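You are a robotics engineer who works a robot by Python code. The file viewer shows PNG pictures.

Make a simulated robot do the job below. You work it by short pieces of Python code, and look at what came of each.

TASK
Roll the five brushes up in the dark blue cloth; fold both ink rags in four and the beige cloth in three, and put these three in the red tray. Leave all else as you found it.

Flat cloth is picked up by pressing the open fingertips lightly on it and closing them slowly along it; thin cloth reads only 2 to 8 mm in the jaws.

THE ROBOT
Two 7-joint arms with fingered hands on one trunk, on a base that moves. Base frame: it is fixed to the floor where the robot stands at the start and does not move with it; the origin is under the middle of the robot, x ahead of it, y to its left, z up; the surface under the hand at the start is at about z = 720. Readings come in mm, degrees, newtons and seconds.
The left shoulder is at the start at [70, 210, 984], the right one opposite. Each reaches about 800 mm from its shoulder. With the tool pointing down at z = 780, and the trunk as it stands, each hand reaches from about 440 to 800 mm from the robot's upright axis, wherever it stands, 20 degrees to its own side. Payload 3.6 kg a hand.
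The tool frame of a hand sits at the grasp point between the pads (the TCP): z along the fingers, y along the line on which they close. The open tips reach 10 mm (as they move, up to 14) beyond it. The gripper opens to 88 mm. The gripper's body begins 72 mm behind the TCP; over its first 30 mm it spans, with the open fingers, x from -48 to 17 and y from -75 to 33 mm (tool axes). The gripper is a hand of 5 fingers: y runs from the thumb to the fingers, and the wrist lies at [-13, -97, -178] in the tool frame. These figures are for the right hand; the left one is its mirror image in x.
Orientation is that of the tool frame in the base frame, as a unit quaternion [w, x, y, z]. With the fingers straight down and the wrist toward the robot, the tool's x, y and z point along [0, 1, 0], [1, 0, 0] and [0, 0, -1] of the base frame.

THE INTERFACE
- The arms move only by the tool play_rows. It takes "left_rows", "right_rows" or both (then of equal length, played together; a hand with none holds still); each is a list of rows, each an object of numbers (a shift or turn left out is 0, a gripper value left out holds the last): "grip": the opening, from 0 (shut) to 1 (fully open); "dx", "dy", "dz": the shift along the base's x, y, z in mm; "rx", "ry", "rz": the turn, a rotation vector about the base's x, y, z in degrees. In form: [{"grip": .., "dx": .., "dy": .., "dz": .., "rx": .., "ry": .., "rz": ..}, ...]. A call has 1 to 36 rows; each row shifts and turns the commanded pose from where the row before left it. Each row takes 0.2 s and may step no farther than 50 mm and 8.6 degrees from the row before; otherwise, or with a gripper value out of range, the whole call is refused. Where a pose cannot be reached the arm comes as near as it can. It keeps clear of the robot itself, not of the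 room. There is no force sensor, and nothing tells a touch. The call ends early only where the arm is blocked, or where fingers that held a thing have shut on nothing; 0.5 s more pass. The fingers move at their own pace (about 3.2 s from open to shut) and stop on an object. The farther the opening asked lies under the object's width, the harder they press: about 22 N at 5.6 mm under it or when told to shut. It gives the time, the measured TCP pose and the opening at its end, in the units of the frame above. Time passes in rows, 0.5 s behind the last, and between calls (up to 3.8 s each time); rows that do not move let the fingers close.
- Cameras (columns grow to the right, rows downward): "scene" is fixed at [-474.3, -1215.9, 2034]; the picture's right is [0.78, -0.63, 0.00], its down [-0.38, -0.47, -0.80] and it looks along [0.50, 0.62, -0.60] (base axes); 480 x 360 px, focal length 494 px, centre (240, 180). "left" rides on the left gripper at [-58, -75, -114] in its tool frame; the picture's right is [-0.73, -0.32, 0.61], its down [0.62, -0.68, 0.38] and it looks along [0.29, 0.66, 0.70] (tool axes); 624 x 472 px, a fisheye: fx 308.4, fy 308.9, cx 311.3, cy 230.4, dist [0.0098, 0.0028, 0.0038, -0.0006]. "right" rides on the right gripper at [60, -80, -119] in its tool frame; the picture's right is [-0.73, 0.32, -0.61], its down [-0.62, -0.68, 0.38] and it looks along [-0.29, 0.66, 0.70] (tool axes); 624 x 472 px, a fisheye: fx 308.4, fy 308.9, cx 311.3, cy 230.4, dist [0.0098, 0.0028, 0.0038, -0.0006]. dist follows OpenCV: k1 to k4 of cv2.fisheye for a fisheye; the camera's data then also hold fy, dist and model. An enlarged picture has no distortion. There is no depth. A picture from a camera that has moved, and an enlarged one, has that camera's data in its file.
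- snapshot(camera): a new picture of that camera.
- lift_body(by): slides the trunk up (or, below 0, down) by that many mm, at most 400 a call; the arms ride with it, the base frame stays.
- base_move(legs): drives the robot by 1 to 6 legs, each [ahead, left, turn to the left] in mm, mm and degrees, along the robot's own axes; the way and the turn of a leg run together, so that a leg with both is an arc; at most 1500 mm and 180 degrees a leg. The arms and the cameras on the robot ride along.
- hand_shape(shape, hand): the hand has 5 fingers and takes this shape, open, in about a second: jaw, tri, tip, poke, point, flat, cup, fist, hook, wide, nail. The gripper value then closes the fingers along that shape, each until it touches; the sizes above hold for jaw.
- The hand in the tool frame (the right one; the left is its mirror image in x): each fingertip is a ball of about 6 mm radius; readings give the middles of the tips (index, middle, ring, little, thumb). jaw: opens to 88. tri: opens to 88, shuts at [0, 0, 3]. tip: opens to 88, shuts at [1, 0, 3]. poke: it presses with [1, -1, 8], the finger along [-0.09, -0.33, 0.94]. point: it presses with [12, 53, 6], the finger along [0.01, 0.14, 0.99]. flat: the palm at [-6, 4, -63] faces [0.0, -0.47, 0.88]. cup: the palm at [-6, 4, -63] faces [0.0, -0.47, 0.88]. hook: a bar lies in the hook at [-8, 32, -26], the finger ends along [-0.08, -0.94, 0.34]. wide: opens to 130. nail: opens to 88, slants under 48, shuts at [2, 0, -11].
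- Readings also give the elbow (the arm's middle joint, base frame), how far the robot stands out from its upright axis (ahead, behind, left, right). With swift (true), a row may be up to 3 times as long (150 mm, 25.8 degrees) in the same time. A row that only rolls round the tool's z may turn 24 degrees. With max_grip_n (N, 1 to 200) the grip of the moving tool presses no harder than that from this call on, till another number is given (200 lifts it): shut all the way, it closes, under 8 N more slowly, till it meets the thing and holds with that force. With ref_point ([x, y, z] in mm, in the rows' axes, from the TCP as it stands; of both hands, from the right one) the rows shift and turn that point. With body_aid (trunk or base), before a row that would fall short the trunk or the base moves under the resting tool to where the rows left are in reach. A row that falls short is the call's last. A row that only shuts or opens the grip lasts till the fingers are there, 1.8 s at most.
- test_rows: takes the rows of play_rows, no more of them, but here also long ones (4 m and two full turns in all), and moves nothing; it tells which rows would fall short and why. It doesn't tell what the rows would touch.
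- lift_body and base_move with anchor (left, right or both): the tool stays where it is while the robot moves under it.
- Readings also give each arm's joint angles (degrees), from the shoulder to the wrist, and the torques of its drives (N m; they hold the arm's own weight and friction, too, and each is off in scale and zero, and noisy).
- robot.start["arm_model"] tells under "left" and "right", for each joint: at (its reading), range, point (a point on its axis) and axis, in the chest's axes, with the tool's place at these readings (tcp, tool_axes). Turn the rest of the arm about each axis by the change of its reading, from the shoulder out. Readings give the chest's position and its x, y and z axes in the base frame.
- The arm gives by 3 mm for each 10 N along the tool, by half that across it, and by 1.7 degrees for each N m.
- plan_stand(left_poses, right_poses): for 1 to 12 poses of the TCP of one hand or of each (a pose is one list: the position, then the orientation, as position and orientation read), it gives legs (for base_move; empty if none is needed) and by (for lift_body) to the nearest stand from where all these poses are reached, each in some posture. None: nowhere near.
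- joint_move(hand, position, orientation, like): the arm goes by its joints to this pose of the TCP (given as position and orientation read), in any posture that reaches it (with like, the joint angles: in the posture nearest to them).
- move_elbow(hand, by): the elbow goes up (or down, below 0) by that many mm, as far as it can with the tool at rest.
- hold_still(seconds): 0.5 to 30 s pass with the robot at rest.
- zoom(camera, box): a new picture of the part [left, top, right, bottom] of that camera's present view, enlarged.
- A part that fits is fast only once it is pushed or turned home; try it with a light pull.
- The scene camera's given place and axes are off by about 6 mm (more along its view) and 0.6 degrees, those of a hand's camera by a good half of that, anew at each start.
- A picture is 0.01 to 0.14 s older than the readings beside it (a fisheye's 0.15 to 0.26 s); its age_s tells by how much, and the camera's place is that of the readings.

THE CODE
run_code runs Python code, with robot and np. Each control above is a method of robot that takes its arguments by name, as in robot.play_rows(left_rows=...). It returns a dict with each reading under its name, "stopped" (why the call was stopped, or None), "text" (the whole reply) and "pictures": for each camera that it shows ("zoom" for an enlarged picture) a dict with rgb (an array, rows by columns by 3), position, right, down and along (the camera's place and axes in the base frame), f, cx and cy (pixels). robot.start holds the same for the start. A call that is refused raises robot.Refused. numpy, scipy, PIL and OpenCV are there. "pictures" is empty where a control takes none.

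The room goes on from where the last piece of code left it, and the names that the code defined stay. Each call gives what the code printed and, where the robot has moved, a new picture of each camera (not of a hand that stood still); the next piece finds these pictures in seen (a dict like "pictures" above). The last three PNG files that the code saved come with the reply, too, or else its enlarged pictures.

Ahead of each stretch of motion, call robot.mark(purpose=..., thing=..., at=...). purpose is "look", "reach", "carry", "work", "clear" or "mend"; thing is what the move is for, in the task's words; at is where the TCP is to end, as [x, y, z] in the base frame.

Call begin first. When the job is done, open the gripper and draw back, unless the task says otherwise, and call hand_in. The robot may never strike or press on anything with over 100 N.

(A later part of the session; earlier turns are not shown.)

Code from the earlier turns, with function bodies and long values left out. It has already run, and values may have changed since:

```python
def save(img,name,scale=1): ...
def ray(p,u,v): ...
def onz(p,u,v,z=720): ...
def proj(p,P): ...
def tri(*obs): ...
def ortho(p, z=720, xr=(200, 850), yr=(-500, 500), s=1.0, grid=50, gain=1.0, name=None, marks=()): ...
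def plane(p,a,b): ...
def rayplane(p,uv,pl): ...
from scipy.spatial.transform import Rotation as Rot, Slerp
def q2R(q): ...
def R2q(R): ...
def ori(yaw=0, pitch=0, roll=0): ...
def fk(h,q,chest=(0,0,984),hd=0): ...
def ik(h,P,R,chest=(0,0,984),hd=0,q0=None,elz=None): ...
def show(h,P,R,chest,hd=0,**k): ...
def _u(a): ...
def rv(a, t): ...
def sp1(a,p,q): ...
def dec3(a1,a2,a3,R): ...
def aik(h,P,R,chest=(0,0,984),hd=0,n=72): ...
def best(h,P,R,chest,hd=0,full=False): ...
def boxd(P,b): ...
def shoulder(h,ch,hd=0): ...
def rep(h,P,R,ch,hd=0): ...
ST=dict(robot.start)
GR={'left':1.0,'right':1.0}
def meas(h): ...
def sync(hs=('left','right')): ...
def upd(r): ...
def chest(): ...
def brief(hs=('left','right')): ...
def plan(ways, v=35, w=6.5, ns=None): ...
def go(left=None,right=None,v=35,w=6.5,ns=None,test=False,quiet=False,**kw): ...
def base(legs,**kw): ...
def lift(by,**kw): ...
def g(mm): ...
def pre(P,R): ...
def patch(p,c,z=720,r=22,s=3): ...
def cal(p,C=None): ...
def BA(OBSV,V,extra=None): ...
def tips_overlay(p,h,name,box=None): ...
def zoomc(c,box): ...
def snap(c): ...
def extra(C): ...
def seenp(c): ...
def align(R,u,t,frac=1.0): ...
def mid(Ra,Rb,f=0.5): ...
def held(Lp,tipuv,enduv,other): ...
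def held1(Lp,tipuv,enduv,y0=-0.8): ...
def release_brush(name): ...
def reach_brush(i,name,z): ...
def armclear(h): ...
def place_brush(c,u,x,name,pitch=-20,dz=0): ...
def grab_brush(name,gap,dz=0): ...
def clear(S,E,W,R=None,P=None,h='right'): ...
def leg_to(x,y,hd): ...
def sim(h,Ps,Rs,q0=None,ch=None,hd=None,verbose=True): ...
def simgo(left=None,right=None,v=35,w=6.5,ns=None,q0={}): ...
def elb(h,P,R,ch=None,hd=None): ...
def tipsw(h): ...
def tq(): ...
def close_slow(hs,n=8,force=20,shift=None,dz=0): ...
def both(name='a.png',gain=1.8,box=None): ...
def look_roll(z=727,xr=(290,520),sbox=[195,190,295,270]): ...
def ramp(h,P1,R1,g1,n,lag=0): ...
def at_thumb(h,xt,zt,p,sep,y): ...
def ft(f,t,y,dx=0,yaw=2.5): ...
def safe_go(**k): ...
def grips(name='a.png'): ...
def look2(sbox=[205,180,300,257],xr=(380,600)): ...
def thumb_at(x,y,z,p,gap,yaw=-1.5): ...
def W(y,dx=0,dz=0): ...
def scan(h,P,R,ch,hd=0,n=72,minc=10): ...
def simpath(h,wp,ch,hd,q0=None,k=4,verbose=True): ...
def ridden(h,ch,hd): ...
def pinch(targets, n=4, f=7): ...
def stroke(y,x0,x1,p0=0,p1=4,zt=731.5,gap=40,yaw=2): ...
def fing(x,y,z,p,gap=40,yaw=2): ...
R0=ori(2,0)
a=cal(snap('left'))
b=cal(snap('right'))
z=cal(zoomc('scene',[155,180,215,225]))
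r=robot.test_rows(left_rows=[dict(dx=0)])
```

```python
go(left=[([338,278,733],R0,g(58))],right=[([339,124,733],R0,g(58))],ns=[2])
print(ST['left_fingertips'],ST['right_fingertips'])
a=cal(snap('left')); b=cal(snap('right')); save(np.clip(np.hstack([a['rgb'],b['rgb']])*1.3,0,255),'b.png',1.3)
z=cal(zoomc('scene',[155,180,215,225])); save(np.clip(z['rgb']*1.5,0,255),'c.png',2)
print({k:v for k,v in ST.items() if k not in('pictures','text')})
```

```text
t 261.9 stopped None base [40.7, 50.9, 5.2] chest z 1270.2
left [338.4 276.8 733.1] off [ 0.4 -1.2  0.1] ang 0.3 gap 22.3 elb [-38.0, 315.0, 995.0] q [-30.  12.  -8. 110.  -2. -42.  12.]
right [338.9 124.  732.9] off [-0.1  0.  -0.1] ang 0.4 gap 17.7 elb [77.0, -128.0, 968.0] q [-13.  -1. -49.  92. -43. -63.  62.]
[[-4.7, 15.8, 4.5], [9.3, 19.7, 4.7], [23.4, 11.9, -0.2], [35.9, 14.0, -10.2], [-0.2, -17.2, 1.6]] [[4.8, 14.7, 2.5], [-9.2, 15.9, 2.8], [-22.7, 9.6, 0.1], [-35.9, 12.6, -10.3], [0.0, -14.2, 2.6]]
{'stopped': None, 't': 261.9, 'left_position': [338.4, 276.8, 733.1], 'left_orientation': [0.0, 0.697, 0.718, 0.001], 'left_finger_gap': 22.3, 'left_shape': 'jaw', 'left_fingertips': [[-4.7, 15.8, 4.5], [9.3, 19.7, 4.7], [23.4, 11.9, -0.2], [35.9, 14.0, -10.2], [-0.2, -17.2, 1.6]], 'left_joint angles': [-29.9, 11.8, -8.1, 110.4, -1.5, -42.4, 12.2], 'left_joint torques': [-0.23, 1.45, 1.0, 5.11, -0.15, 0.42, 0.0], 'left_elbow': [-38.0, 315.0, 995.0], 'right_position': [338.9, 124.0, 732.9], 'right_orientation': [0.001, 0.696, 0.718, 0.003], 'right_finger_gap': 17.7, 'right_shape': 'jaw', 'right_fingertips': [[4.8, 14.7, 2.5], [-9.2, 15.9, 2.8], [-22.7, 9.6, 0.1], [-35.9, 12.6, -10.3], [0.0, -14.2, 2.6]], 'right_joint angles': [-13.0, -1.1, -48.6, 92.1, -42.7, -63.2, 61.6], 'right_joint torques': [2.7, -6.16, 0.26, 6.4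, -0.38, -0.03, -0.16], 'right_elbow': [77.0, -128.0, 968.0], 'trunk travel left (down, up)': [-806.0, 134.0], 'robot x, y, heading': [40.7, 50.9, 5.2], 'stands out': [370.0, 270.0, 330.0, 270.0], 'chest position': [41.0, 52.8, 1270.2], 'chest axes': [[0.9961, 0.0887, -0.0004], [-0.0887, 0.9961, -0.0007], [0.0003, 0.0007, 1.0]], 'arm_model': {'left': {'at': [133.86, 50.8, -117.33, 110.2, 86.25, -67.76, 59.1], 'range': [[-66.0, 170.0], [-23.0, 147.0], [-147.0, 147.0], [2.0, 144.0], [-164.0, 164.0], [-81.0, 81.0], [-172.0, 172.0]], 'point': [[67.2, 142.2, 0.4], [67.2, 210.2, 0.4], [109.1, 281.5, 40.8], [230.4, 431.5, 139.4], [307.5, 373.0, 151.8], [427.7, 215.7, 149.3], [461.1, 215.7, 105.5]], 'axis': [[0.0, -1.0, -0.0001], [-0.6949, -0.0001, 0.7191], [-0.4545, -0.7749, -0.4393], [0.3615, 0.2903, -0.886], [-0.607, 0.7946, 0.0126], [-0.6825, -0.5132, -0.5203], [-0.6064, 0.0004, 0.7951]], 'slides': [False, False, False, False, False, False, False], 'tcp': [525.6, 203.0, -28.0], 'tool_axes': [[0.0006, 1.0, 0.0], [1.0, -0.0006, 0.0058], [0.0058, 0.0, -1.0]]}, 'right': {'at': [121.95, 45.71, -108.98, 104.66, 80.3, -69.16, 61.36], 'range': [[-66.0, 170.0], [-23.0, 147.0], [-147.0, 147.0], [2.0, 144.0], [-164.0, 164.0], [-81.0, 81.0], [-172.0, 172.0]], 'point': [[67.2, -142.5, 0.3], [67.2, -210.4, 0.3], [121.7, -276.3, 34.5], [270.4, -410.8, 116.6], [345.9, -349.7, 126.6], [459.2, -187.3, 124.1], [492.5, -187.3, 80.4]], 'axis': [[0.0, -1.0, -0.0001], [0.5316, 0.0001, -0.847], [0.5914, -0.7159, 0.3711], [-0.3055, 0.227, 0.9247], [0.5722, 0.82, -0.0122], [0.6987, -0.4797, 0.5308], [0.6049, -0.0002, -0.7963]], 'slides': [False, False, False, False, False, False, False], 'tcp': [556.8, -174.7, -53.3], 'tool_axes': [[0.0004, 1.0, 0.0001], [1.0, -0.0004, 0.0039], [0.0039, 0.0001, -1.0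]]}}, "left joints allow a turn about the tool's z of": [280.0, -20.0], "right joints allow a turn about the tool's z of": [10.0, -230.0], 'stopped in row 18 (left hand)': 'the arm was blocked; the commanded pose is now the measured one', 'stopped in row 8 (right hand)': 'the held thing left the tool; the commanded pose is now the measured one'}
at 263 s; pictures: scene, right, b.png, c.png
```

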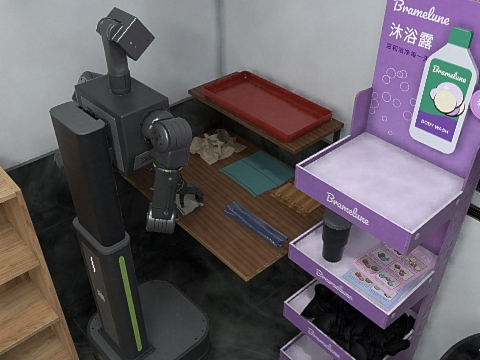

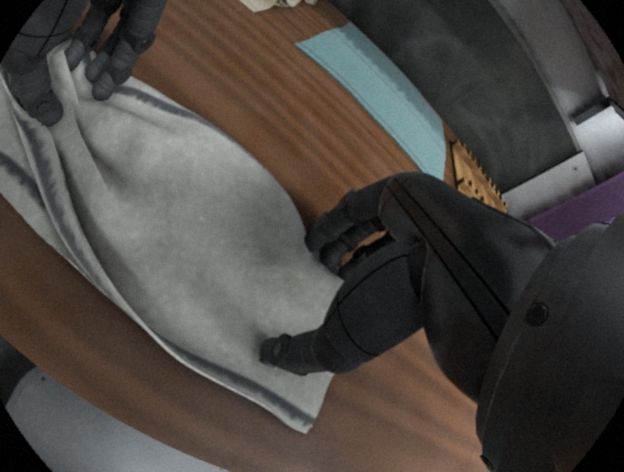

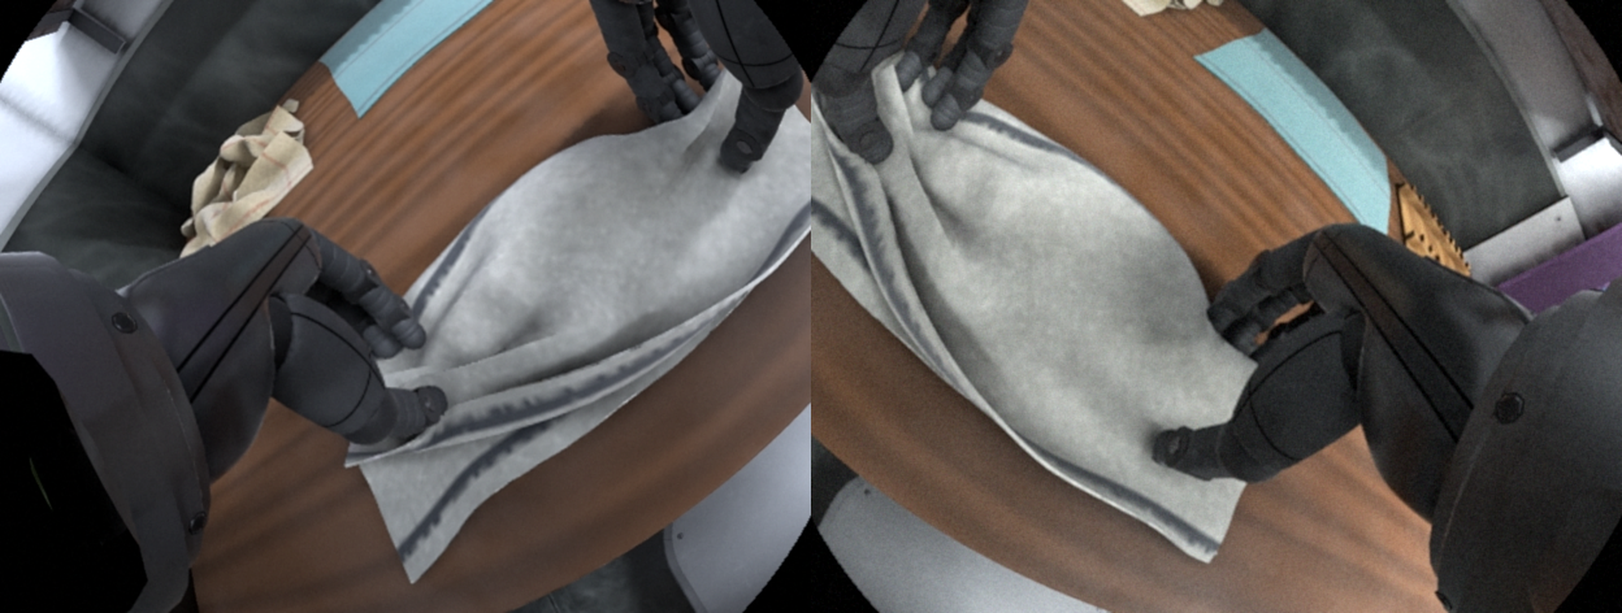

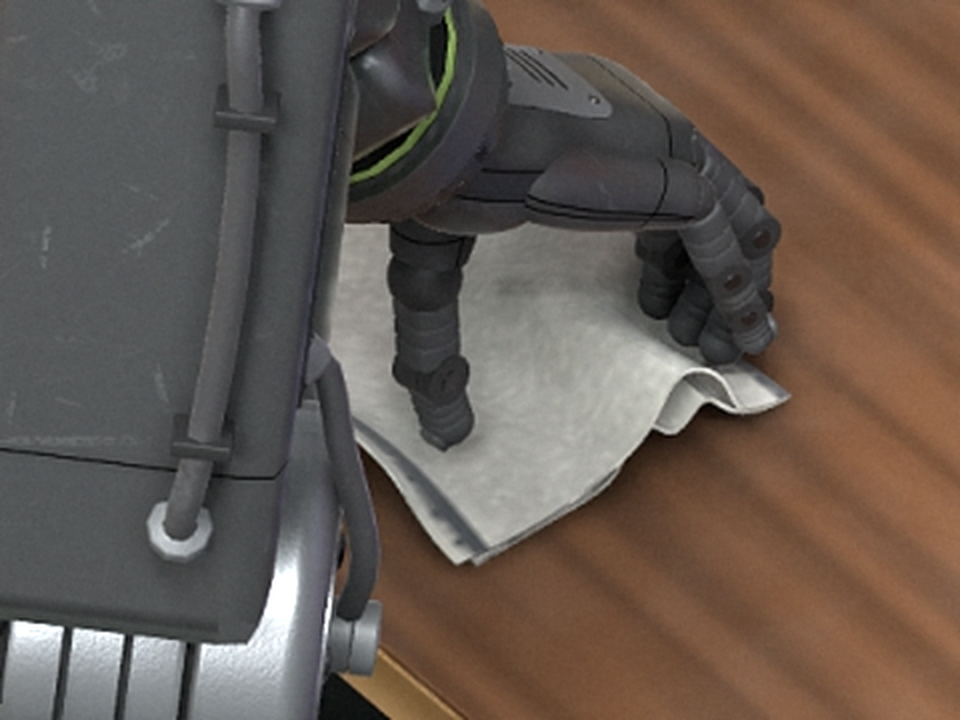

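```python
go(left=[([338,278,736],R0,g(70))],ns=[1])
print(ST['left_fingertips'],ST['right_fingertips'],ST['right_finger_gap'])
for k in range(2):
    r=robot.hold_still(seconds=0.5); upd(r); print(ST['t'],ST['left_finger_gap'],ST['left_fingertips'],ST['right_finger_gap'])
a=cal(snap('left')); b=cal(snap('right')); save(np.clip(np.hstack([a['rgb'],b['rgb']])*1.3,0,255),'b.png',1.3)
```

```text
t 263.5 stopped None base [40.7, 50.9, 5.2] chest z 1270.2
left [338.5 277.2 736.3] off [ 0.5 -0.8  0.3] ang 0.3 gap 71.1 elb [-39.1, 315.9, 995.0] q [-30.  12.  -8. 111.  -1. -43.  12.]
[[-4.5, 40.1, 4.0], [9.6, 39.6, 4.5], [23.5, 40.1, 1.1], [34.9, 37.2, -11.5], [-0.3, -41.1, 3.0]] [[3.9, 35.3, 2.3], [-9.6, 35.2, 2.7], [-23.0, 35.0, -0.5], [-35.7, 36.8, -11.1], [-0.5, -35.4, 2.6]] 57.5
264.2 69.9 [[-4.5, 40.1, 4.0], [9.6, 39.6, 4.5], [23.1, 41.2, 0.4], [34.8, 39.6, -12.7], [0.7, -41.6, 1.5]] 57.5
264.7 69.9 [[-4.5, 40.1, 4.0], [9.6, 39.6, 4.5], [23.1, 41.2, 0.4], [34.8, 39.6, -12.7], [0.7, -41.6, 1.5]] 57.5
at 265 s; pictures: scene, left, b.png
```

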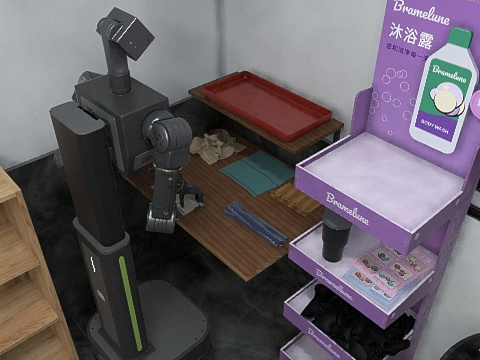

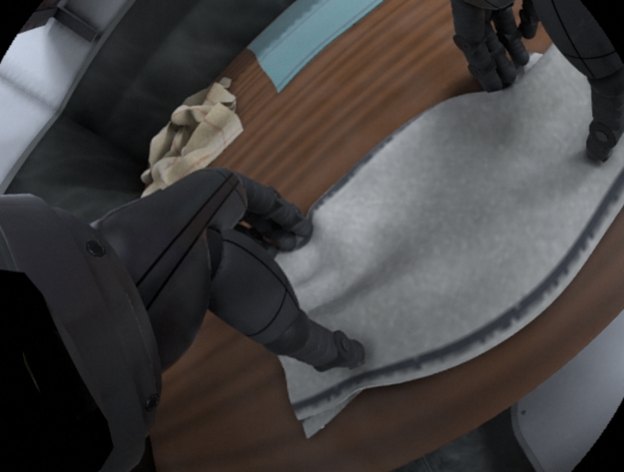

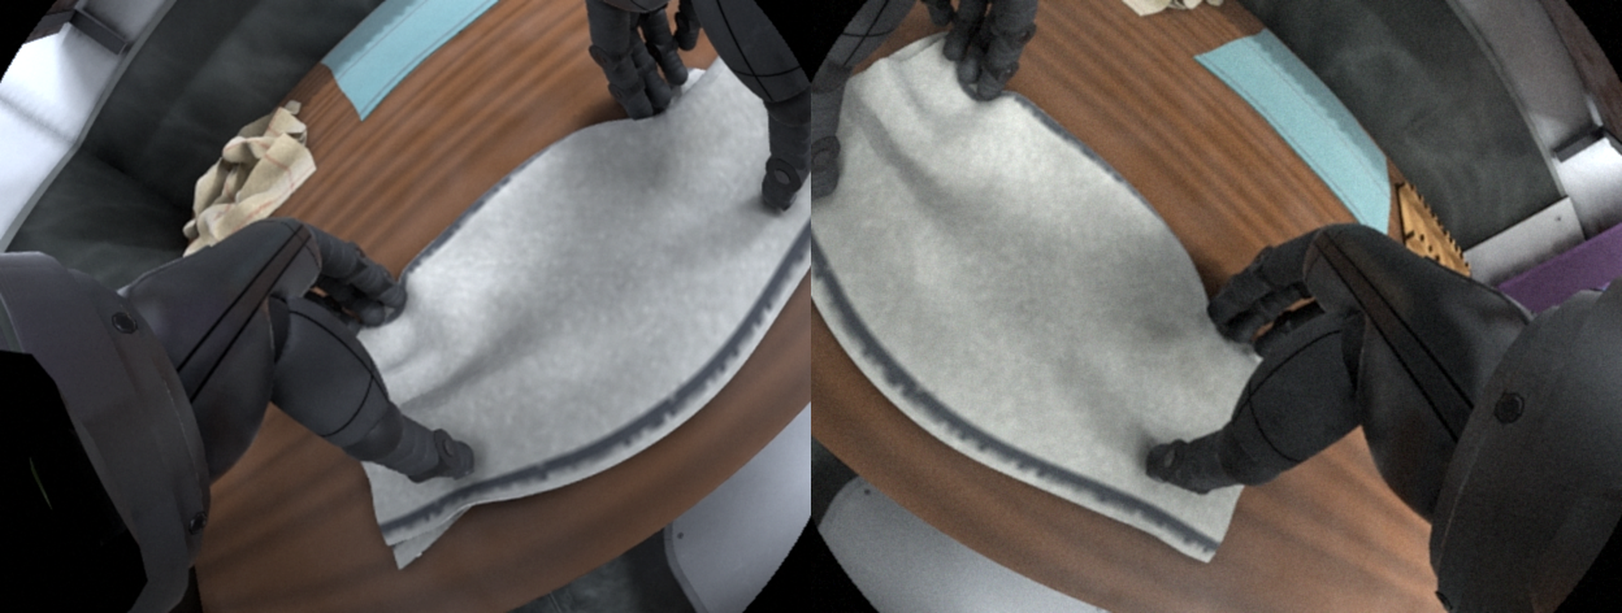

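```python
L=[([340,280,775],ori(2,3),g(70)),([400,350,815],ori(0,10),g(50)),([450,380,825],ori(0,12),g(40))]
Rr=[([341,124,772],ori(4,0),g(58)),([338,150,805],ori(45,0),g(54)),([335,198,790],ori(90,0),g(52))]
q=simgo(left=L,right=Rr,ns=[3,4,4]); go(left=L,right=Rr,ns=[3,4,4],test=True)
ch,hd=chest()
simpath('right',[(Rr[-1][0],Rr[-1][1]),([335,198,728],ori(90,0)),([335,198,880],ori(90,0)),([345,170,850],ori(90,10)),([345,60,745],ori(90,35))],ch,hd,q0=q['right'])
```

```text
left worst (28, 'lwall', 11, array([  28.,  412., 1007.])) | min margin 24 max jump 5 | end (28, 'lwall') [  28.  412. 1007.] [-17.  30.  -2. 110.  20. -41.  10.]
right worst (115, 'table', 0, array([  79., -128.,  967.])) | min margin 12 max jump 12 | end (171, 'table') [ 260. -177.  993.] [ 23.  12. -71.  94.  37. -55. -18.]
n 11 max step 32 ['every row is in reach']
right worst (59, 'table', 20, array([ 169., -280.,  993.])) | min margin 12 max jump 23 | end (59, 'table') [ 169. -280.  993.] [   1.   29.  -46.   81.  116.  -44. -111.]
at 265 s; pictures: scene
```

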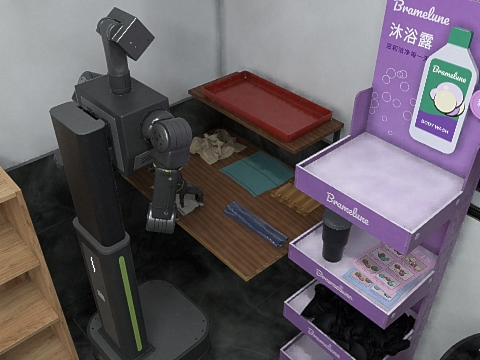

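```python
robot.mark(purpose='reach',thing='white ink rag',at=[335,198,728])
go(left=L,right=Rr,ns=[3,5,6])
a=cal(snap('left')); b=cal(snap('right')); save(np.clip(np.hstack([a['rgb'],b['rgb']])*1.3,0,255),'b.png',1.3)
z=cal(zoomc('scene',[135,160,225,227])); save(np.clip(z['rgb']*1.5,0,255),'c.png',2)
save(np.vstack([ortho(p,z=724,xr=(240,440),yr=(40,360),s=2.5,gain=1.3,grid=20) for p in (b,z)]),'a.png')
```

```text
t 268.9 stopped None base [40.7, 50.9, 5.2] chest z 1270.0
left [450.5 378.7 824.7] off [ 0.5 -1.3 -0.3] ang 0.3 gap 39.8 elb [27.0, 411.0, 1005.0] q [-17.  29.  -2. 111.  20. -41.  10.]
right [334.9 197.6 790. ] off [-0.1 -0.4  0. ] ang 0.3 gap 52.0 elb [256.0, -177.0, 991.0] q [ 22.  12. -70.  94.  36. -56. -19.]
at 269 s; pictures: scene, right, left, b.png, c.png, a.png
```

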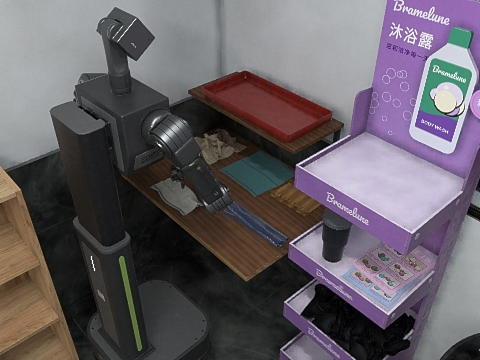

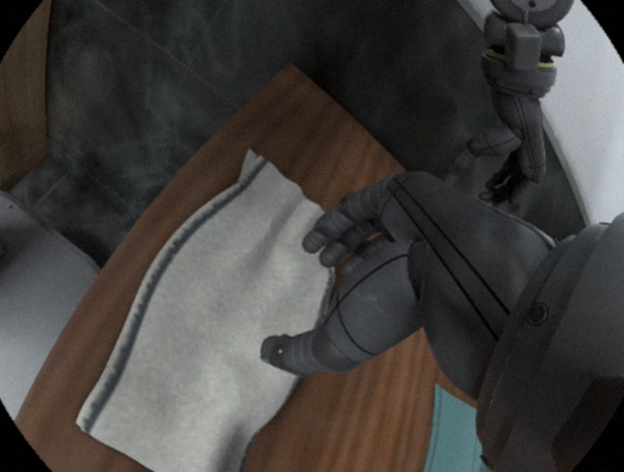

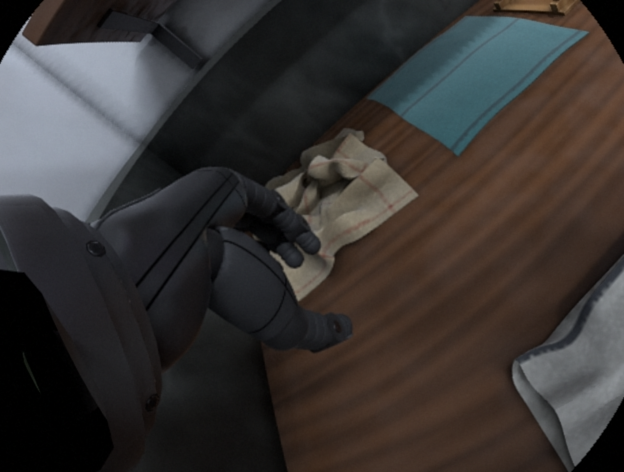

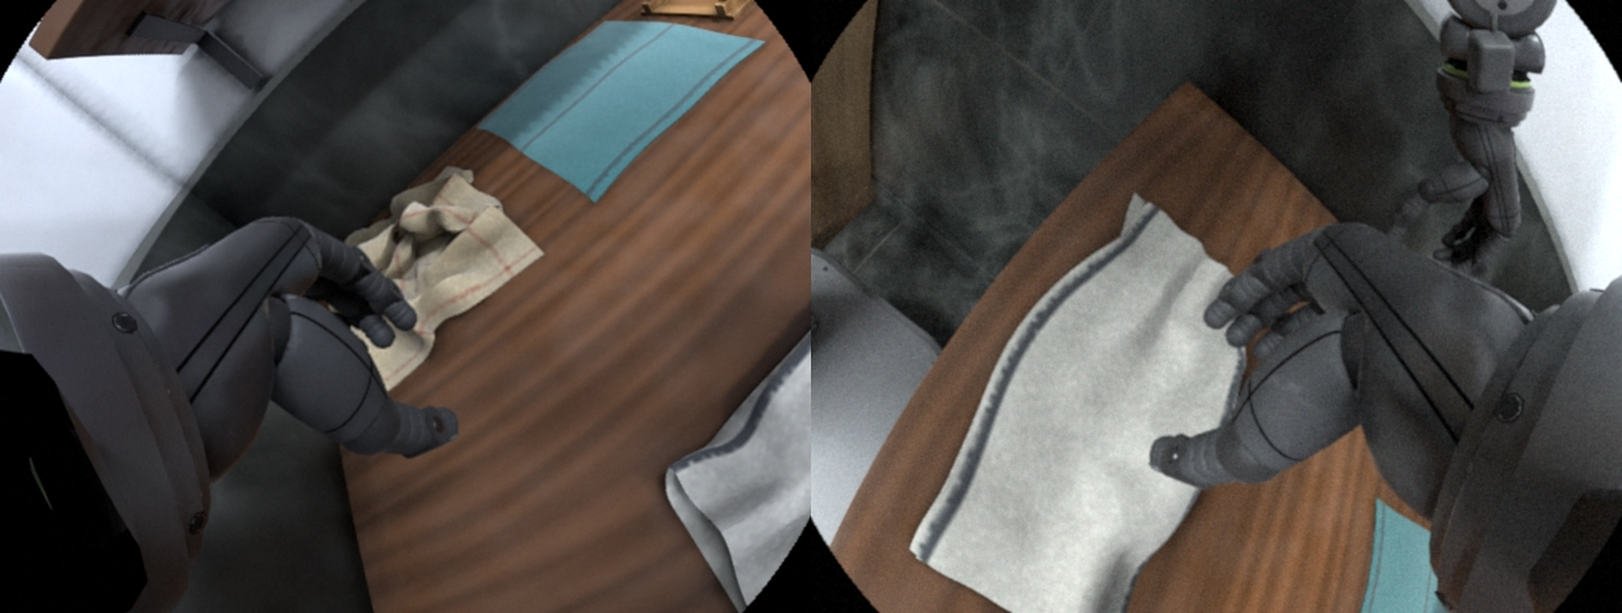

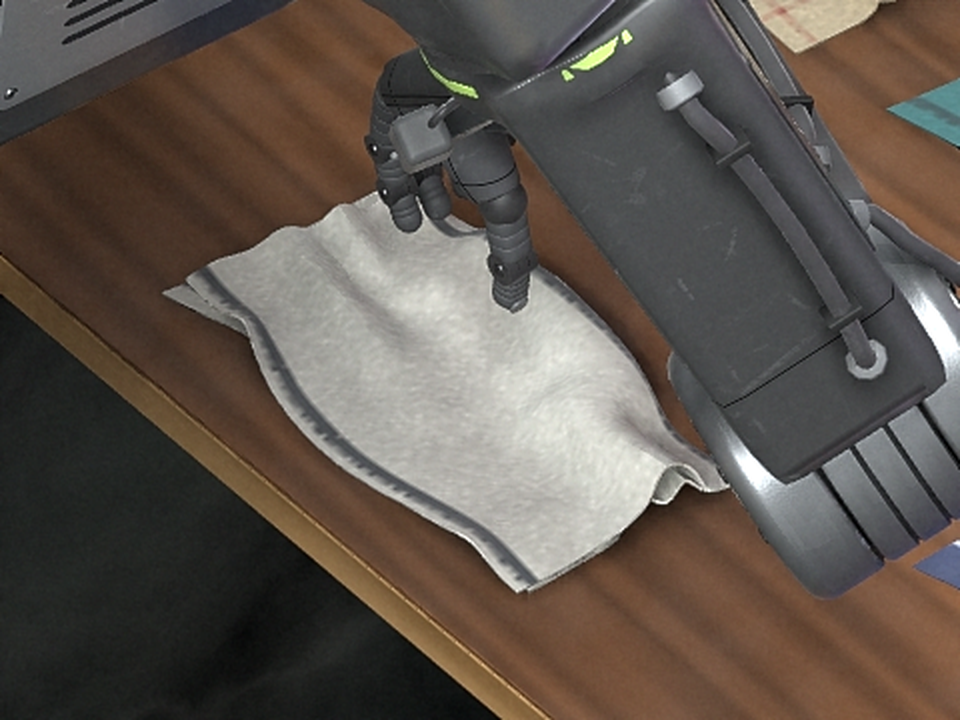

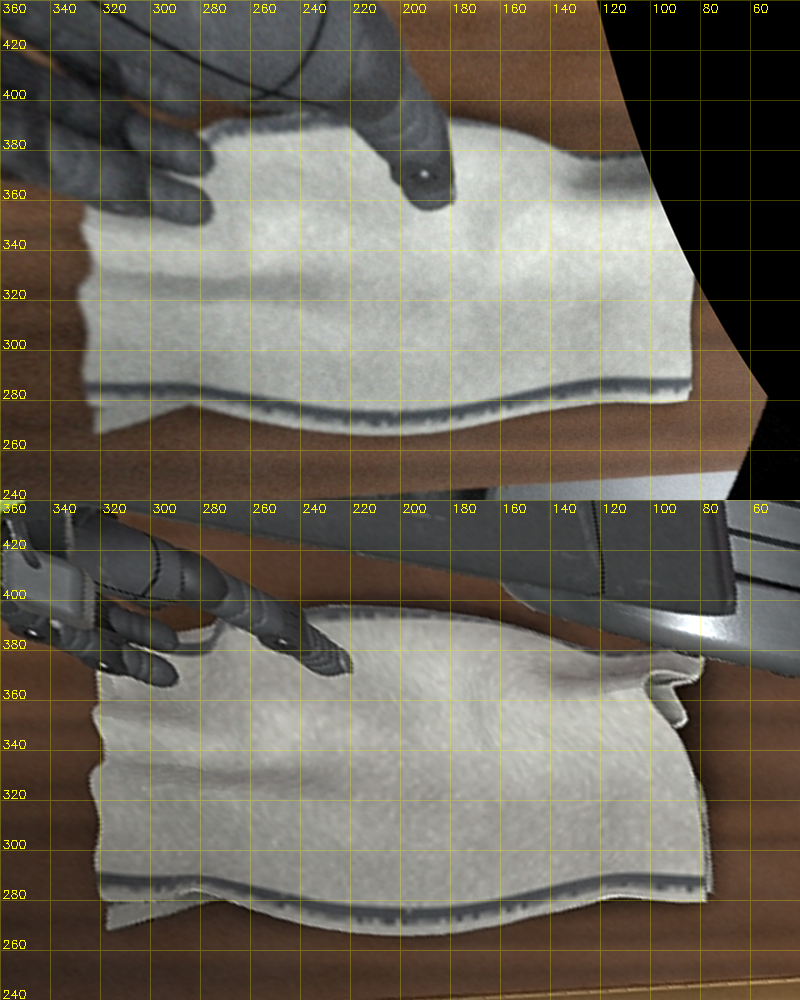

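```python
robot.mark(purpose='reach',thing='white ink rag',at=[330,204,725.5])
pinch({'right':([330,204,725.5],ori(90,0.5))},n=4,f=7)
b=cal(snap('right')); z=cal(zoomc('scene',[135,160,225,227])); save(np.clip(z['rgb']*1.5,0,255),'c.png',2)
b2=zoomc('right',[180,180,420,420]); save(np.clip(b2['rgb']*1.4,0,255),'b.png',1.4)
```

```text
t 274.0 stopped None base [40.7, 50.9, 5.2] chest z 1270.0
right [330.2 203.4 729.9] off [ 0.2 -0.6  4.4] ang 0.2 gap 9.9 elb [245.0, -160.0, 985.0] q [ 20.   9. -72.  81.  38. -45. -26.]
right [[324.8, 208.0, 728.0], [339.5, 204.0, 728.0], [352.9, 203.4, 729.9], [365.9, 236.1, 740.6], [331.0, 189.6, 727.9]]
at 274 s; pictures: scene, right, c.png, b.png
```

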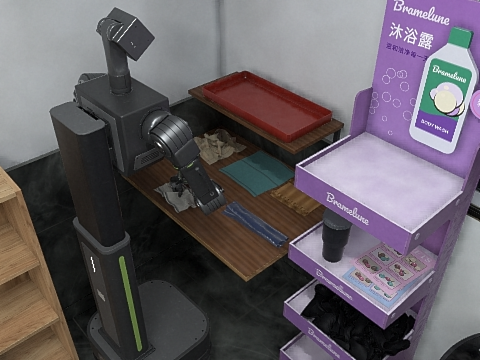

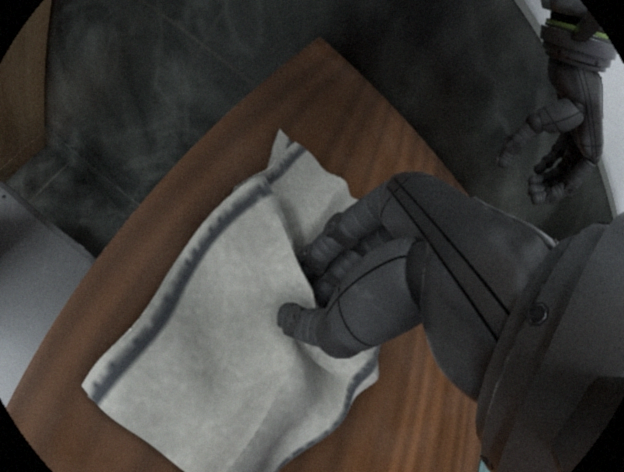

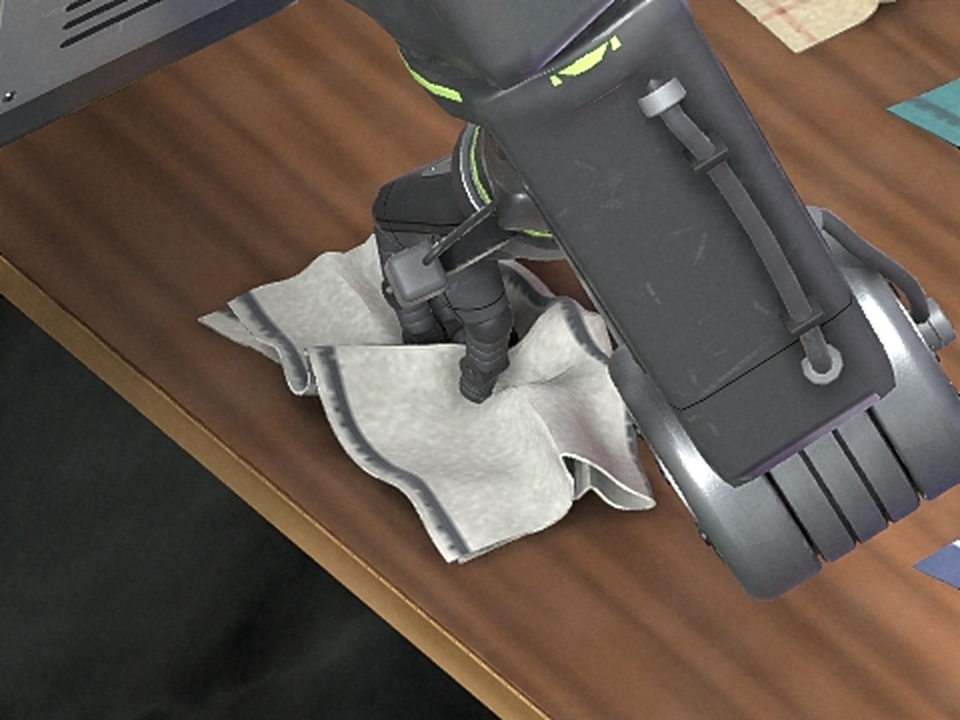

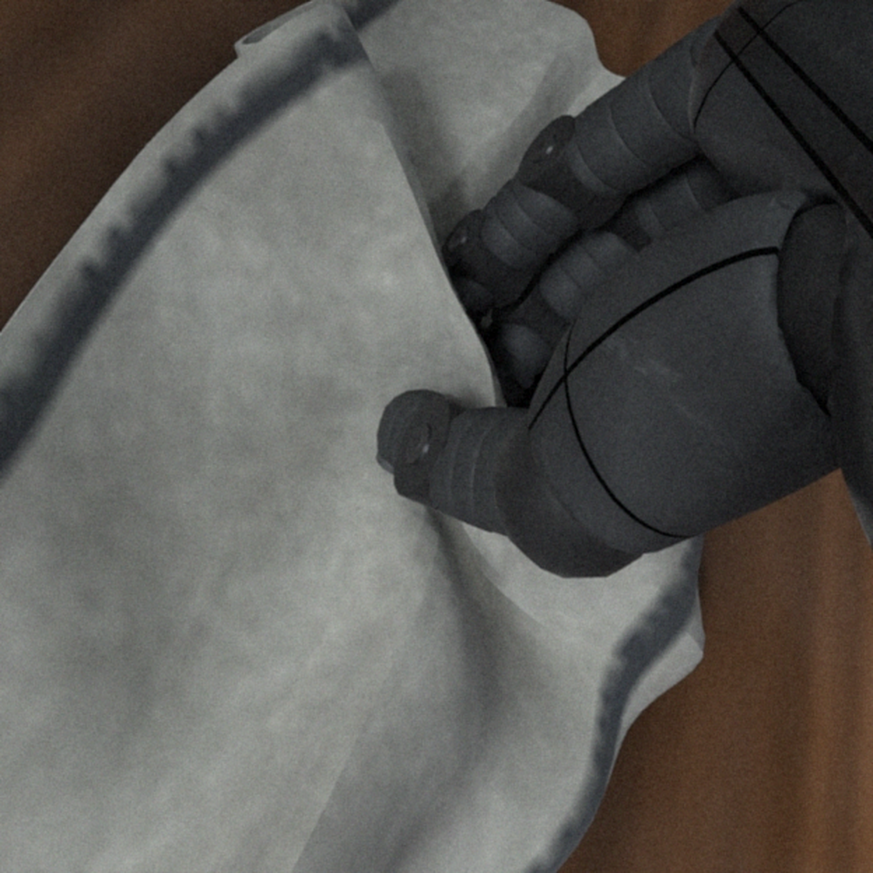

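```python
robot.mark(purpose='work',thing='white ink rag',at=[338,215,865])
safe_go(right=[([330,204,745],ori(90,0.5),None),([338,210,865],ori(90,0),None)],ns=[2,6],max_grip_n=9)
b=cal(snap('right')); z=cal(zoomc('scene',[140,150,230,217])); save(np.clip(z['rgb']*1.5,0,255),'c.png',2)
a=snap('left'); save(np.clip(np.hstack([a['rgb'],b['rgb']])*1.4,0,255),'b.png',1.3)
```

```text
t 276.3 stopped None base [40.7, 50.9, 5.2] chest z 1269.9
right [337.4 209.7 864.5] off [-0.6 -0.3 -0.5] ang 0.5 gap 0.0 elb [275.0, -168.0, 999.0] q [ 26.  11. -68. 105.  37. -67. -13.]
at 278 s; pictures: scene, right, c.png, b.png
```

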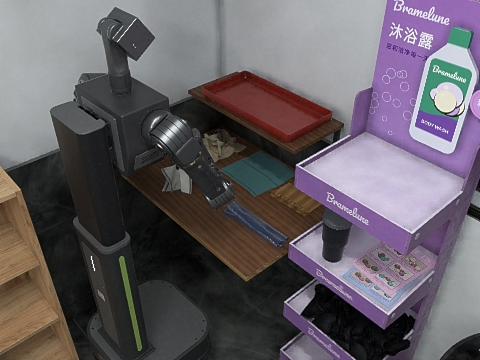

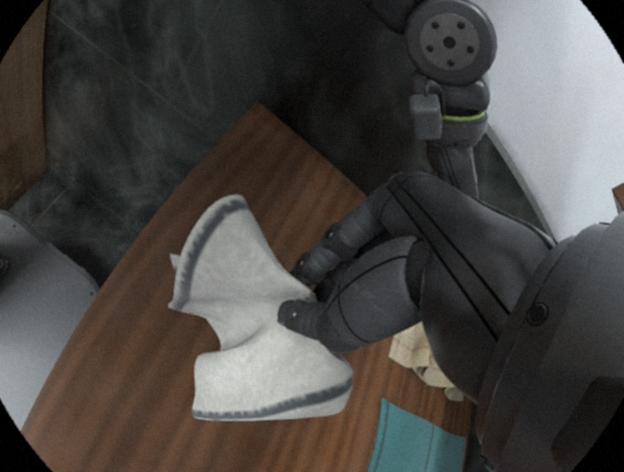

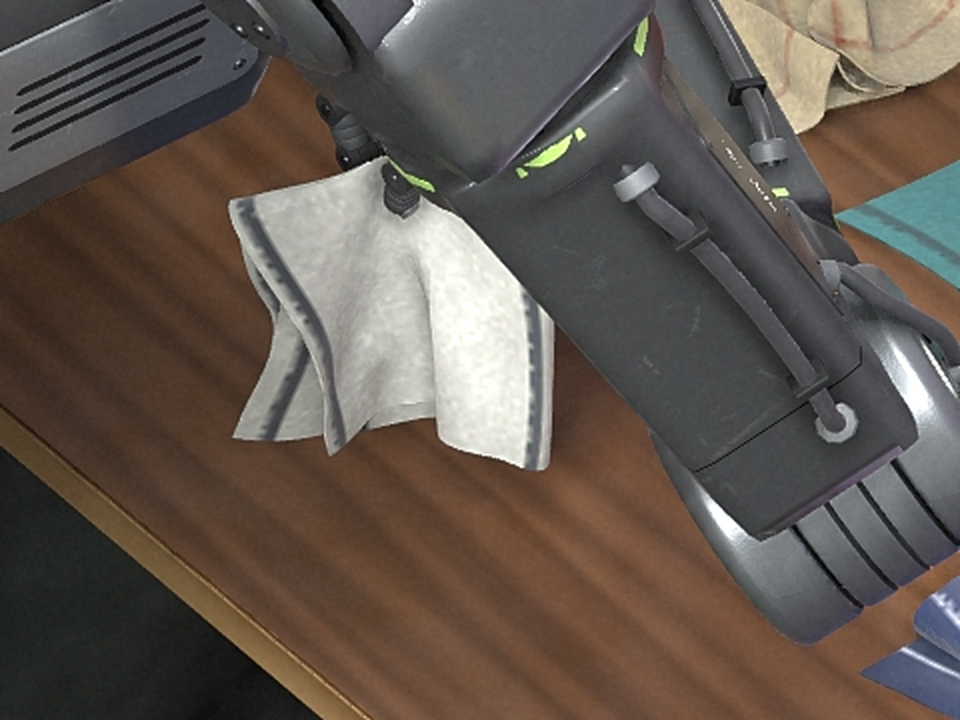

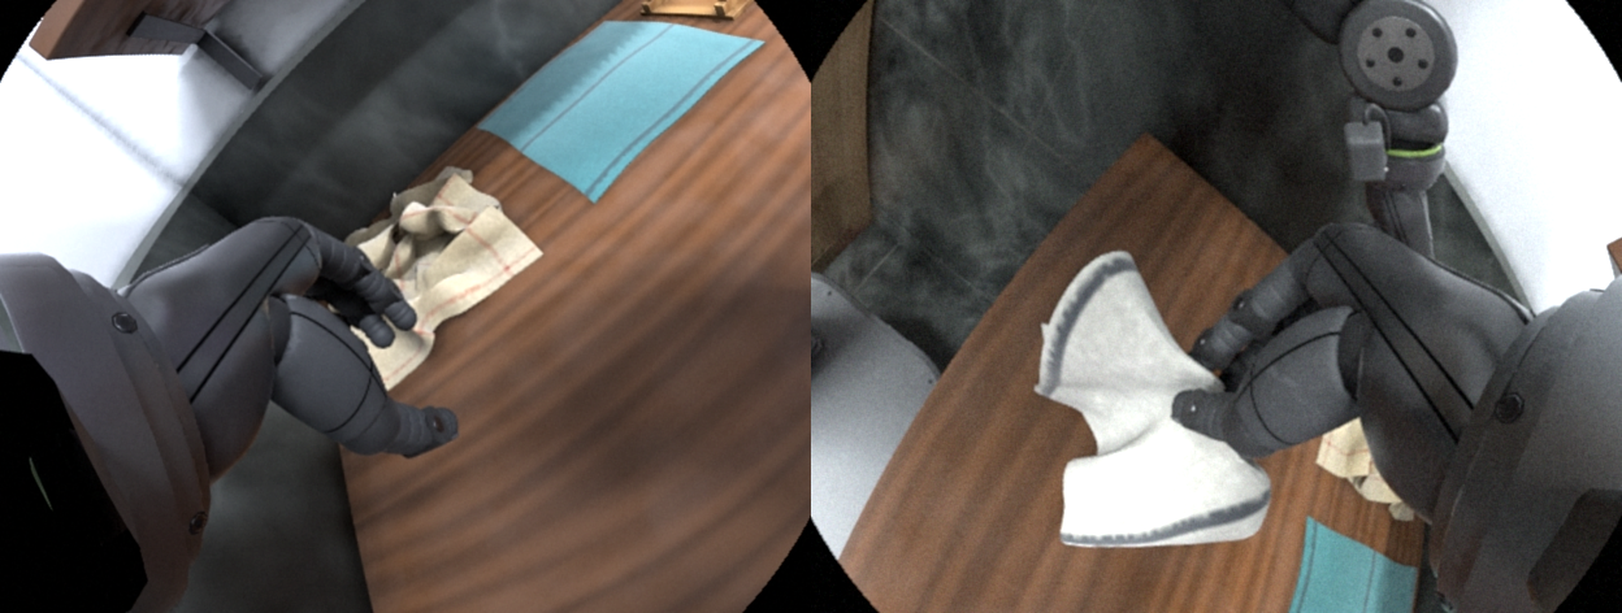

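```python
for n,(sp,rp) in dict(wing=((545,468),(193,419)),near=((333,455),(173.7,301.5)),pleat=((438,440),(195,355)),ridge=((232,200),(241,194)),other=((233,438),(172,254))).items():
    print(n,tri((z,sp[0]/2,sp[1]/2),(b,rp[0],rp[1])))
print(tipsw('right').round(0))
b2=zoomc('right',[150,170,410,430]); save(np.clip(b2['rgb']*1.3,0,255),'b.png',1.4)
```

```text
wing (array([354.4, 134.2, 760. ]), [2.4, 2.4])
near (array([300.9, 203.2, 751. ]), [2.9, 2.9])
pleat (array([333.8, 177. , 757.8]), [1.9, 1.9])
ridge (array([286.4, 231.9, 864.8]), [2.2, 2.2])
other (array([276.9, 234.3, 752.1]), [1.3, 1.3])
[[332. 211. 861.]
 [348. 209. 861.]
 [361. 208. 865.]
 [373. 236. 874.]
 [338. 198. 862.]]
at 278 s; pictures: b.png
```

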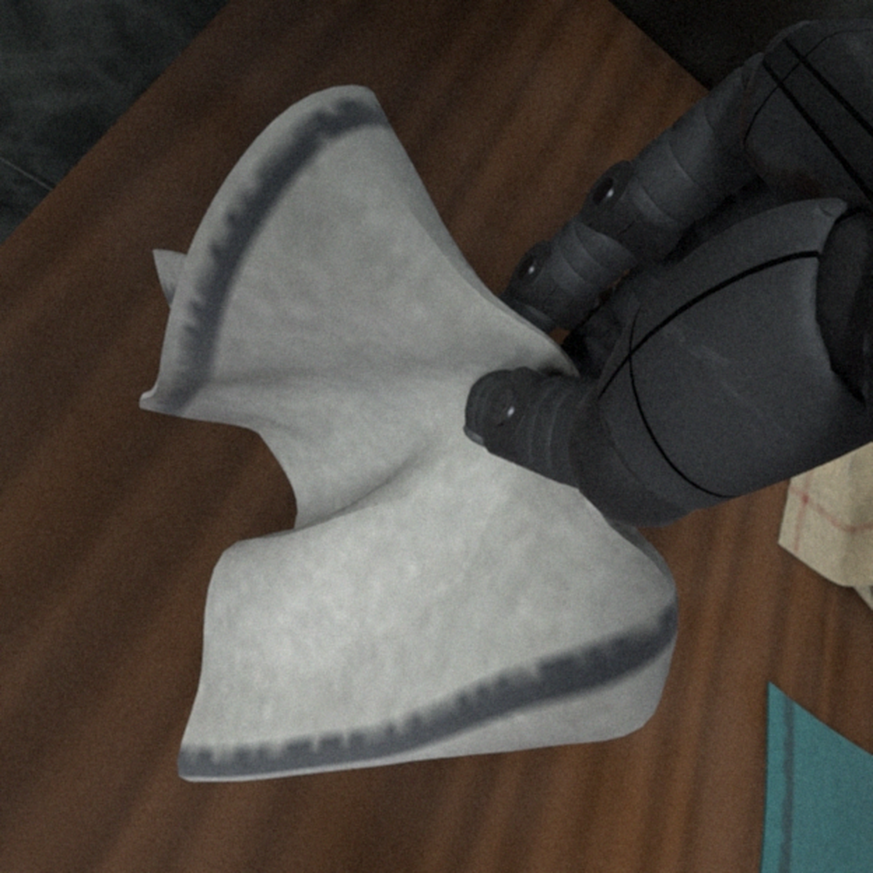

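```python
for zz in (840,855,865): print(onz(b,353,381,zz).round(0))
def tilt(R,ax,deg): return Rot.from_rotvec(np.radians(deg)*np.array(ax,float))*R
Ry=lambda R,d: tilt(R,[0,-1,0],d)
Rb=ori(50,0)
Rr=[([425,200,862],Rb,None),([415,200,832],Ry(Rb,5),None),([375,200,805],Ry(Rb,18),None),([335,200,775],Ry(Rb,32),None),([305,200,745],Ry(Rb,45),None)]
simgo(right=Rr,ns=[6,2,3,3,3]); go(right=Rr,ns=[6,2,3,3,3],test=True)
```

```text
[409. 195. 840.]
[395. 188. 855.]
[386. 184. 865.]
right worst (108, 'table', 16, array([ 133., -154.,  962.])) | min margin 11 max jump 11 | end (109, 'table') [ 133. -145.  962.] [ -0.   4. -83.  74. -82. -56.  69.]
n 17 max step 27 ['every row is in reach']
at 278 s; pictures: scene
```

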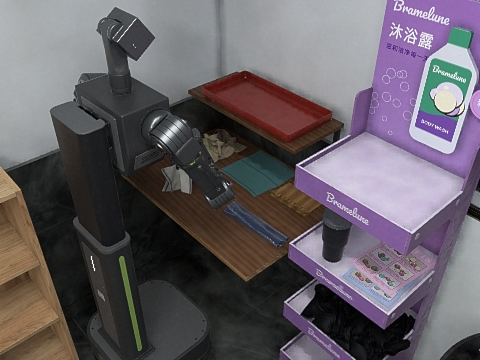

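```python
Rb=ori(32,0)
Rr=[([430,200,860],Rb,None),([415,200,830],Ry(Rb,5),None),([372,200,803],Ry(Rb,18),None),([332,200,773],Ry(Rb,32),None),([303,200,745],Ry(Rb,44),None)]
simgo(right=Rr,ns=[8,2,3,3,3])
robot.mark(purpose='work',thing='white ink rag',at=[303,200,745])
safe_go(right=Rr[:3],ns=[8,2,3],max_grip_n=9)
b=cal(snap('right')); z=cal(zoomc('scene',[140,150,230,217])); save(np.clip(z['rgb']*1.5,0,255),'c.png',2)
a=snap('left'); save(np.clip(np.hstack([a['rgb'],b['rgb']])*1.4,0,255),'b.png',1.3)
```

```text
right worst (111, 'table', 18, array([ 131., -128.,  963.])) | min margin 6 max jump 10 | end (112, 'table') [ 129. -117.  964.] [  0.  -1. -86.  65. -85. -68.  89.]
t 281.1 stopped None base [40.7, 50.9, 5.2] chest z 1270.7
right [371.7 199.7 802.6] off [-0.3 -0.3 -0.4] ang 0.3 gap 0.0 elb [174.0, -147.0, 966.0] q [  7.   5. -72.  95. -38. -63.  52.]
at 281 s; pictures: scene, right, c.png, b.png
```

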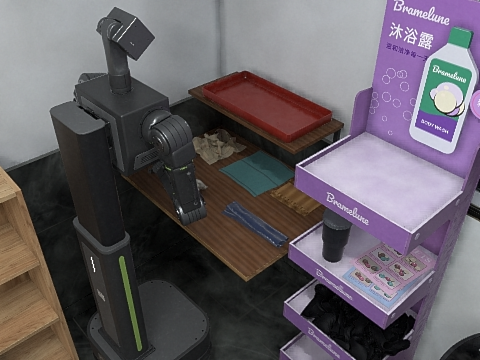

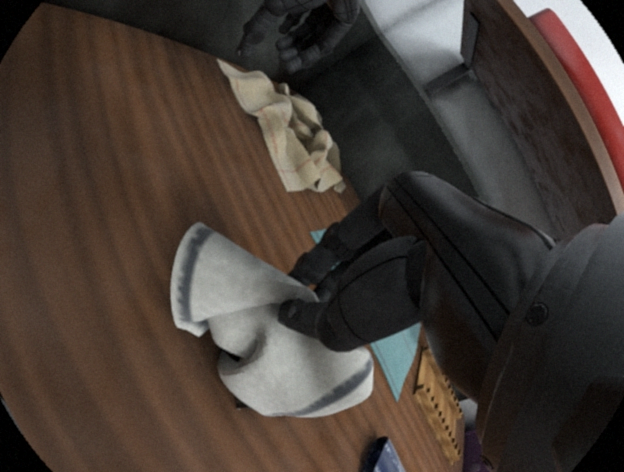

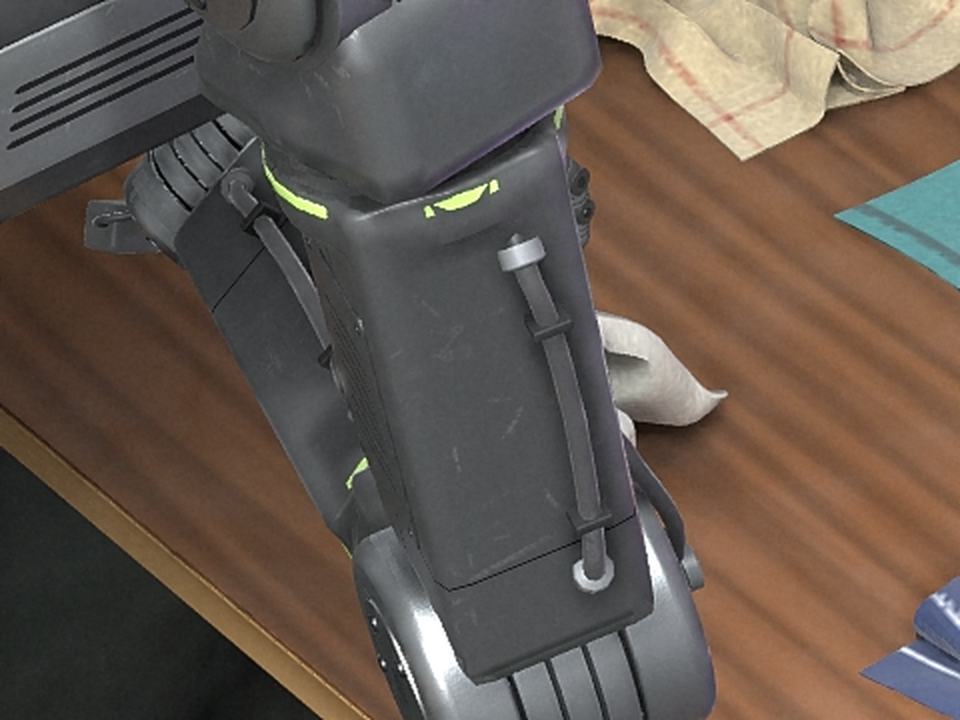

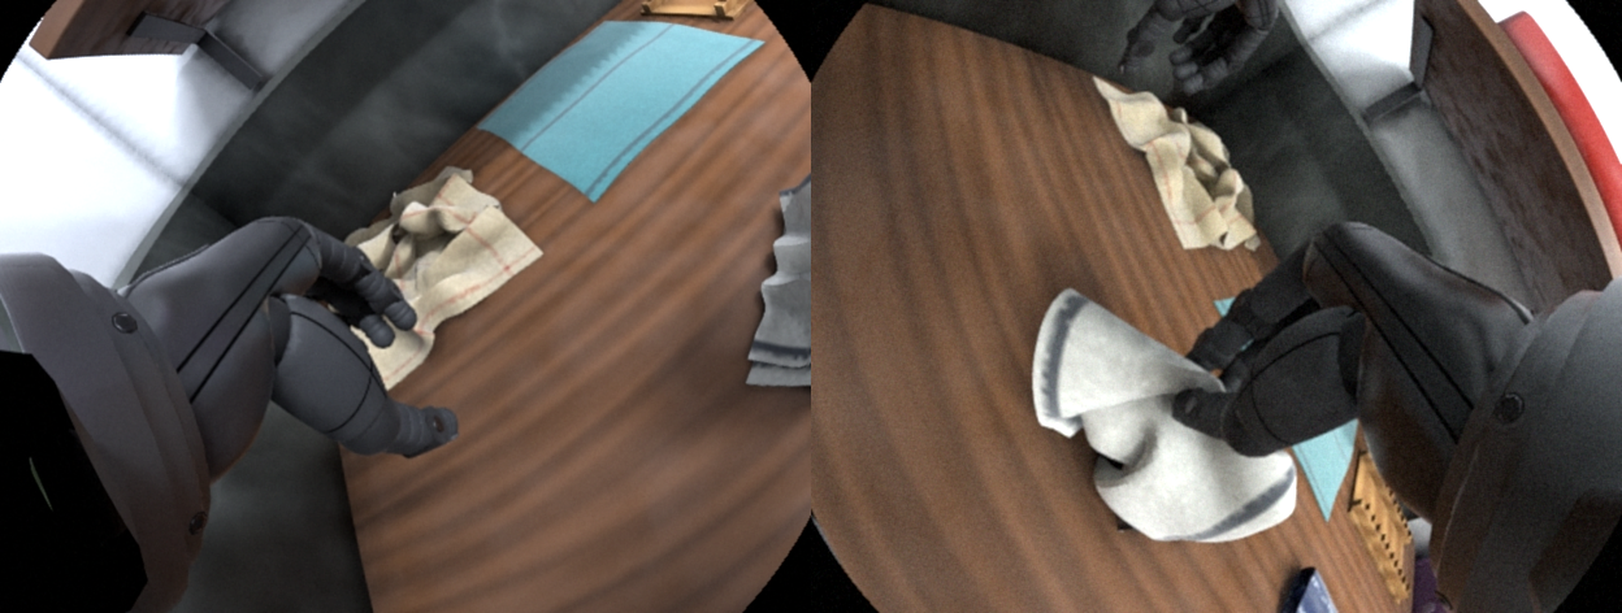

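```python
b2=zoomc('right',[150,200,410,460]); save(np.clip(b2['rgb']*1.4,0,255),'b.png',1.4)
a2=zoomc('left',[474,130,624,310]); save(np.clip(a2['rgb']*1.6,0,255),'a.png',1.2)
```

```text
at 281 s; pictures: b.png, a.png
```

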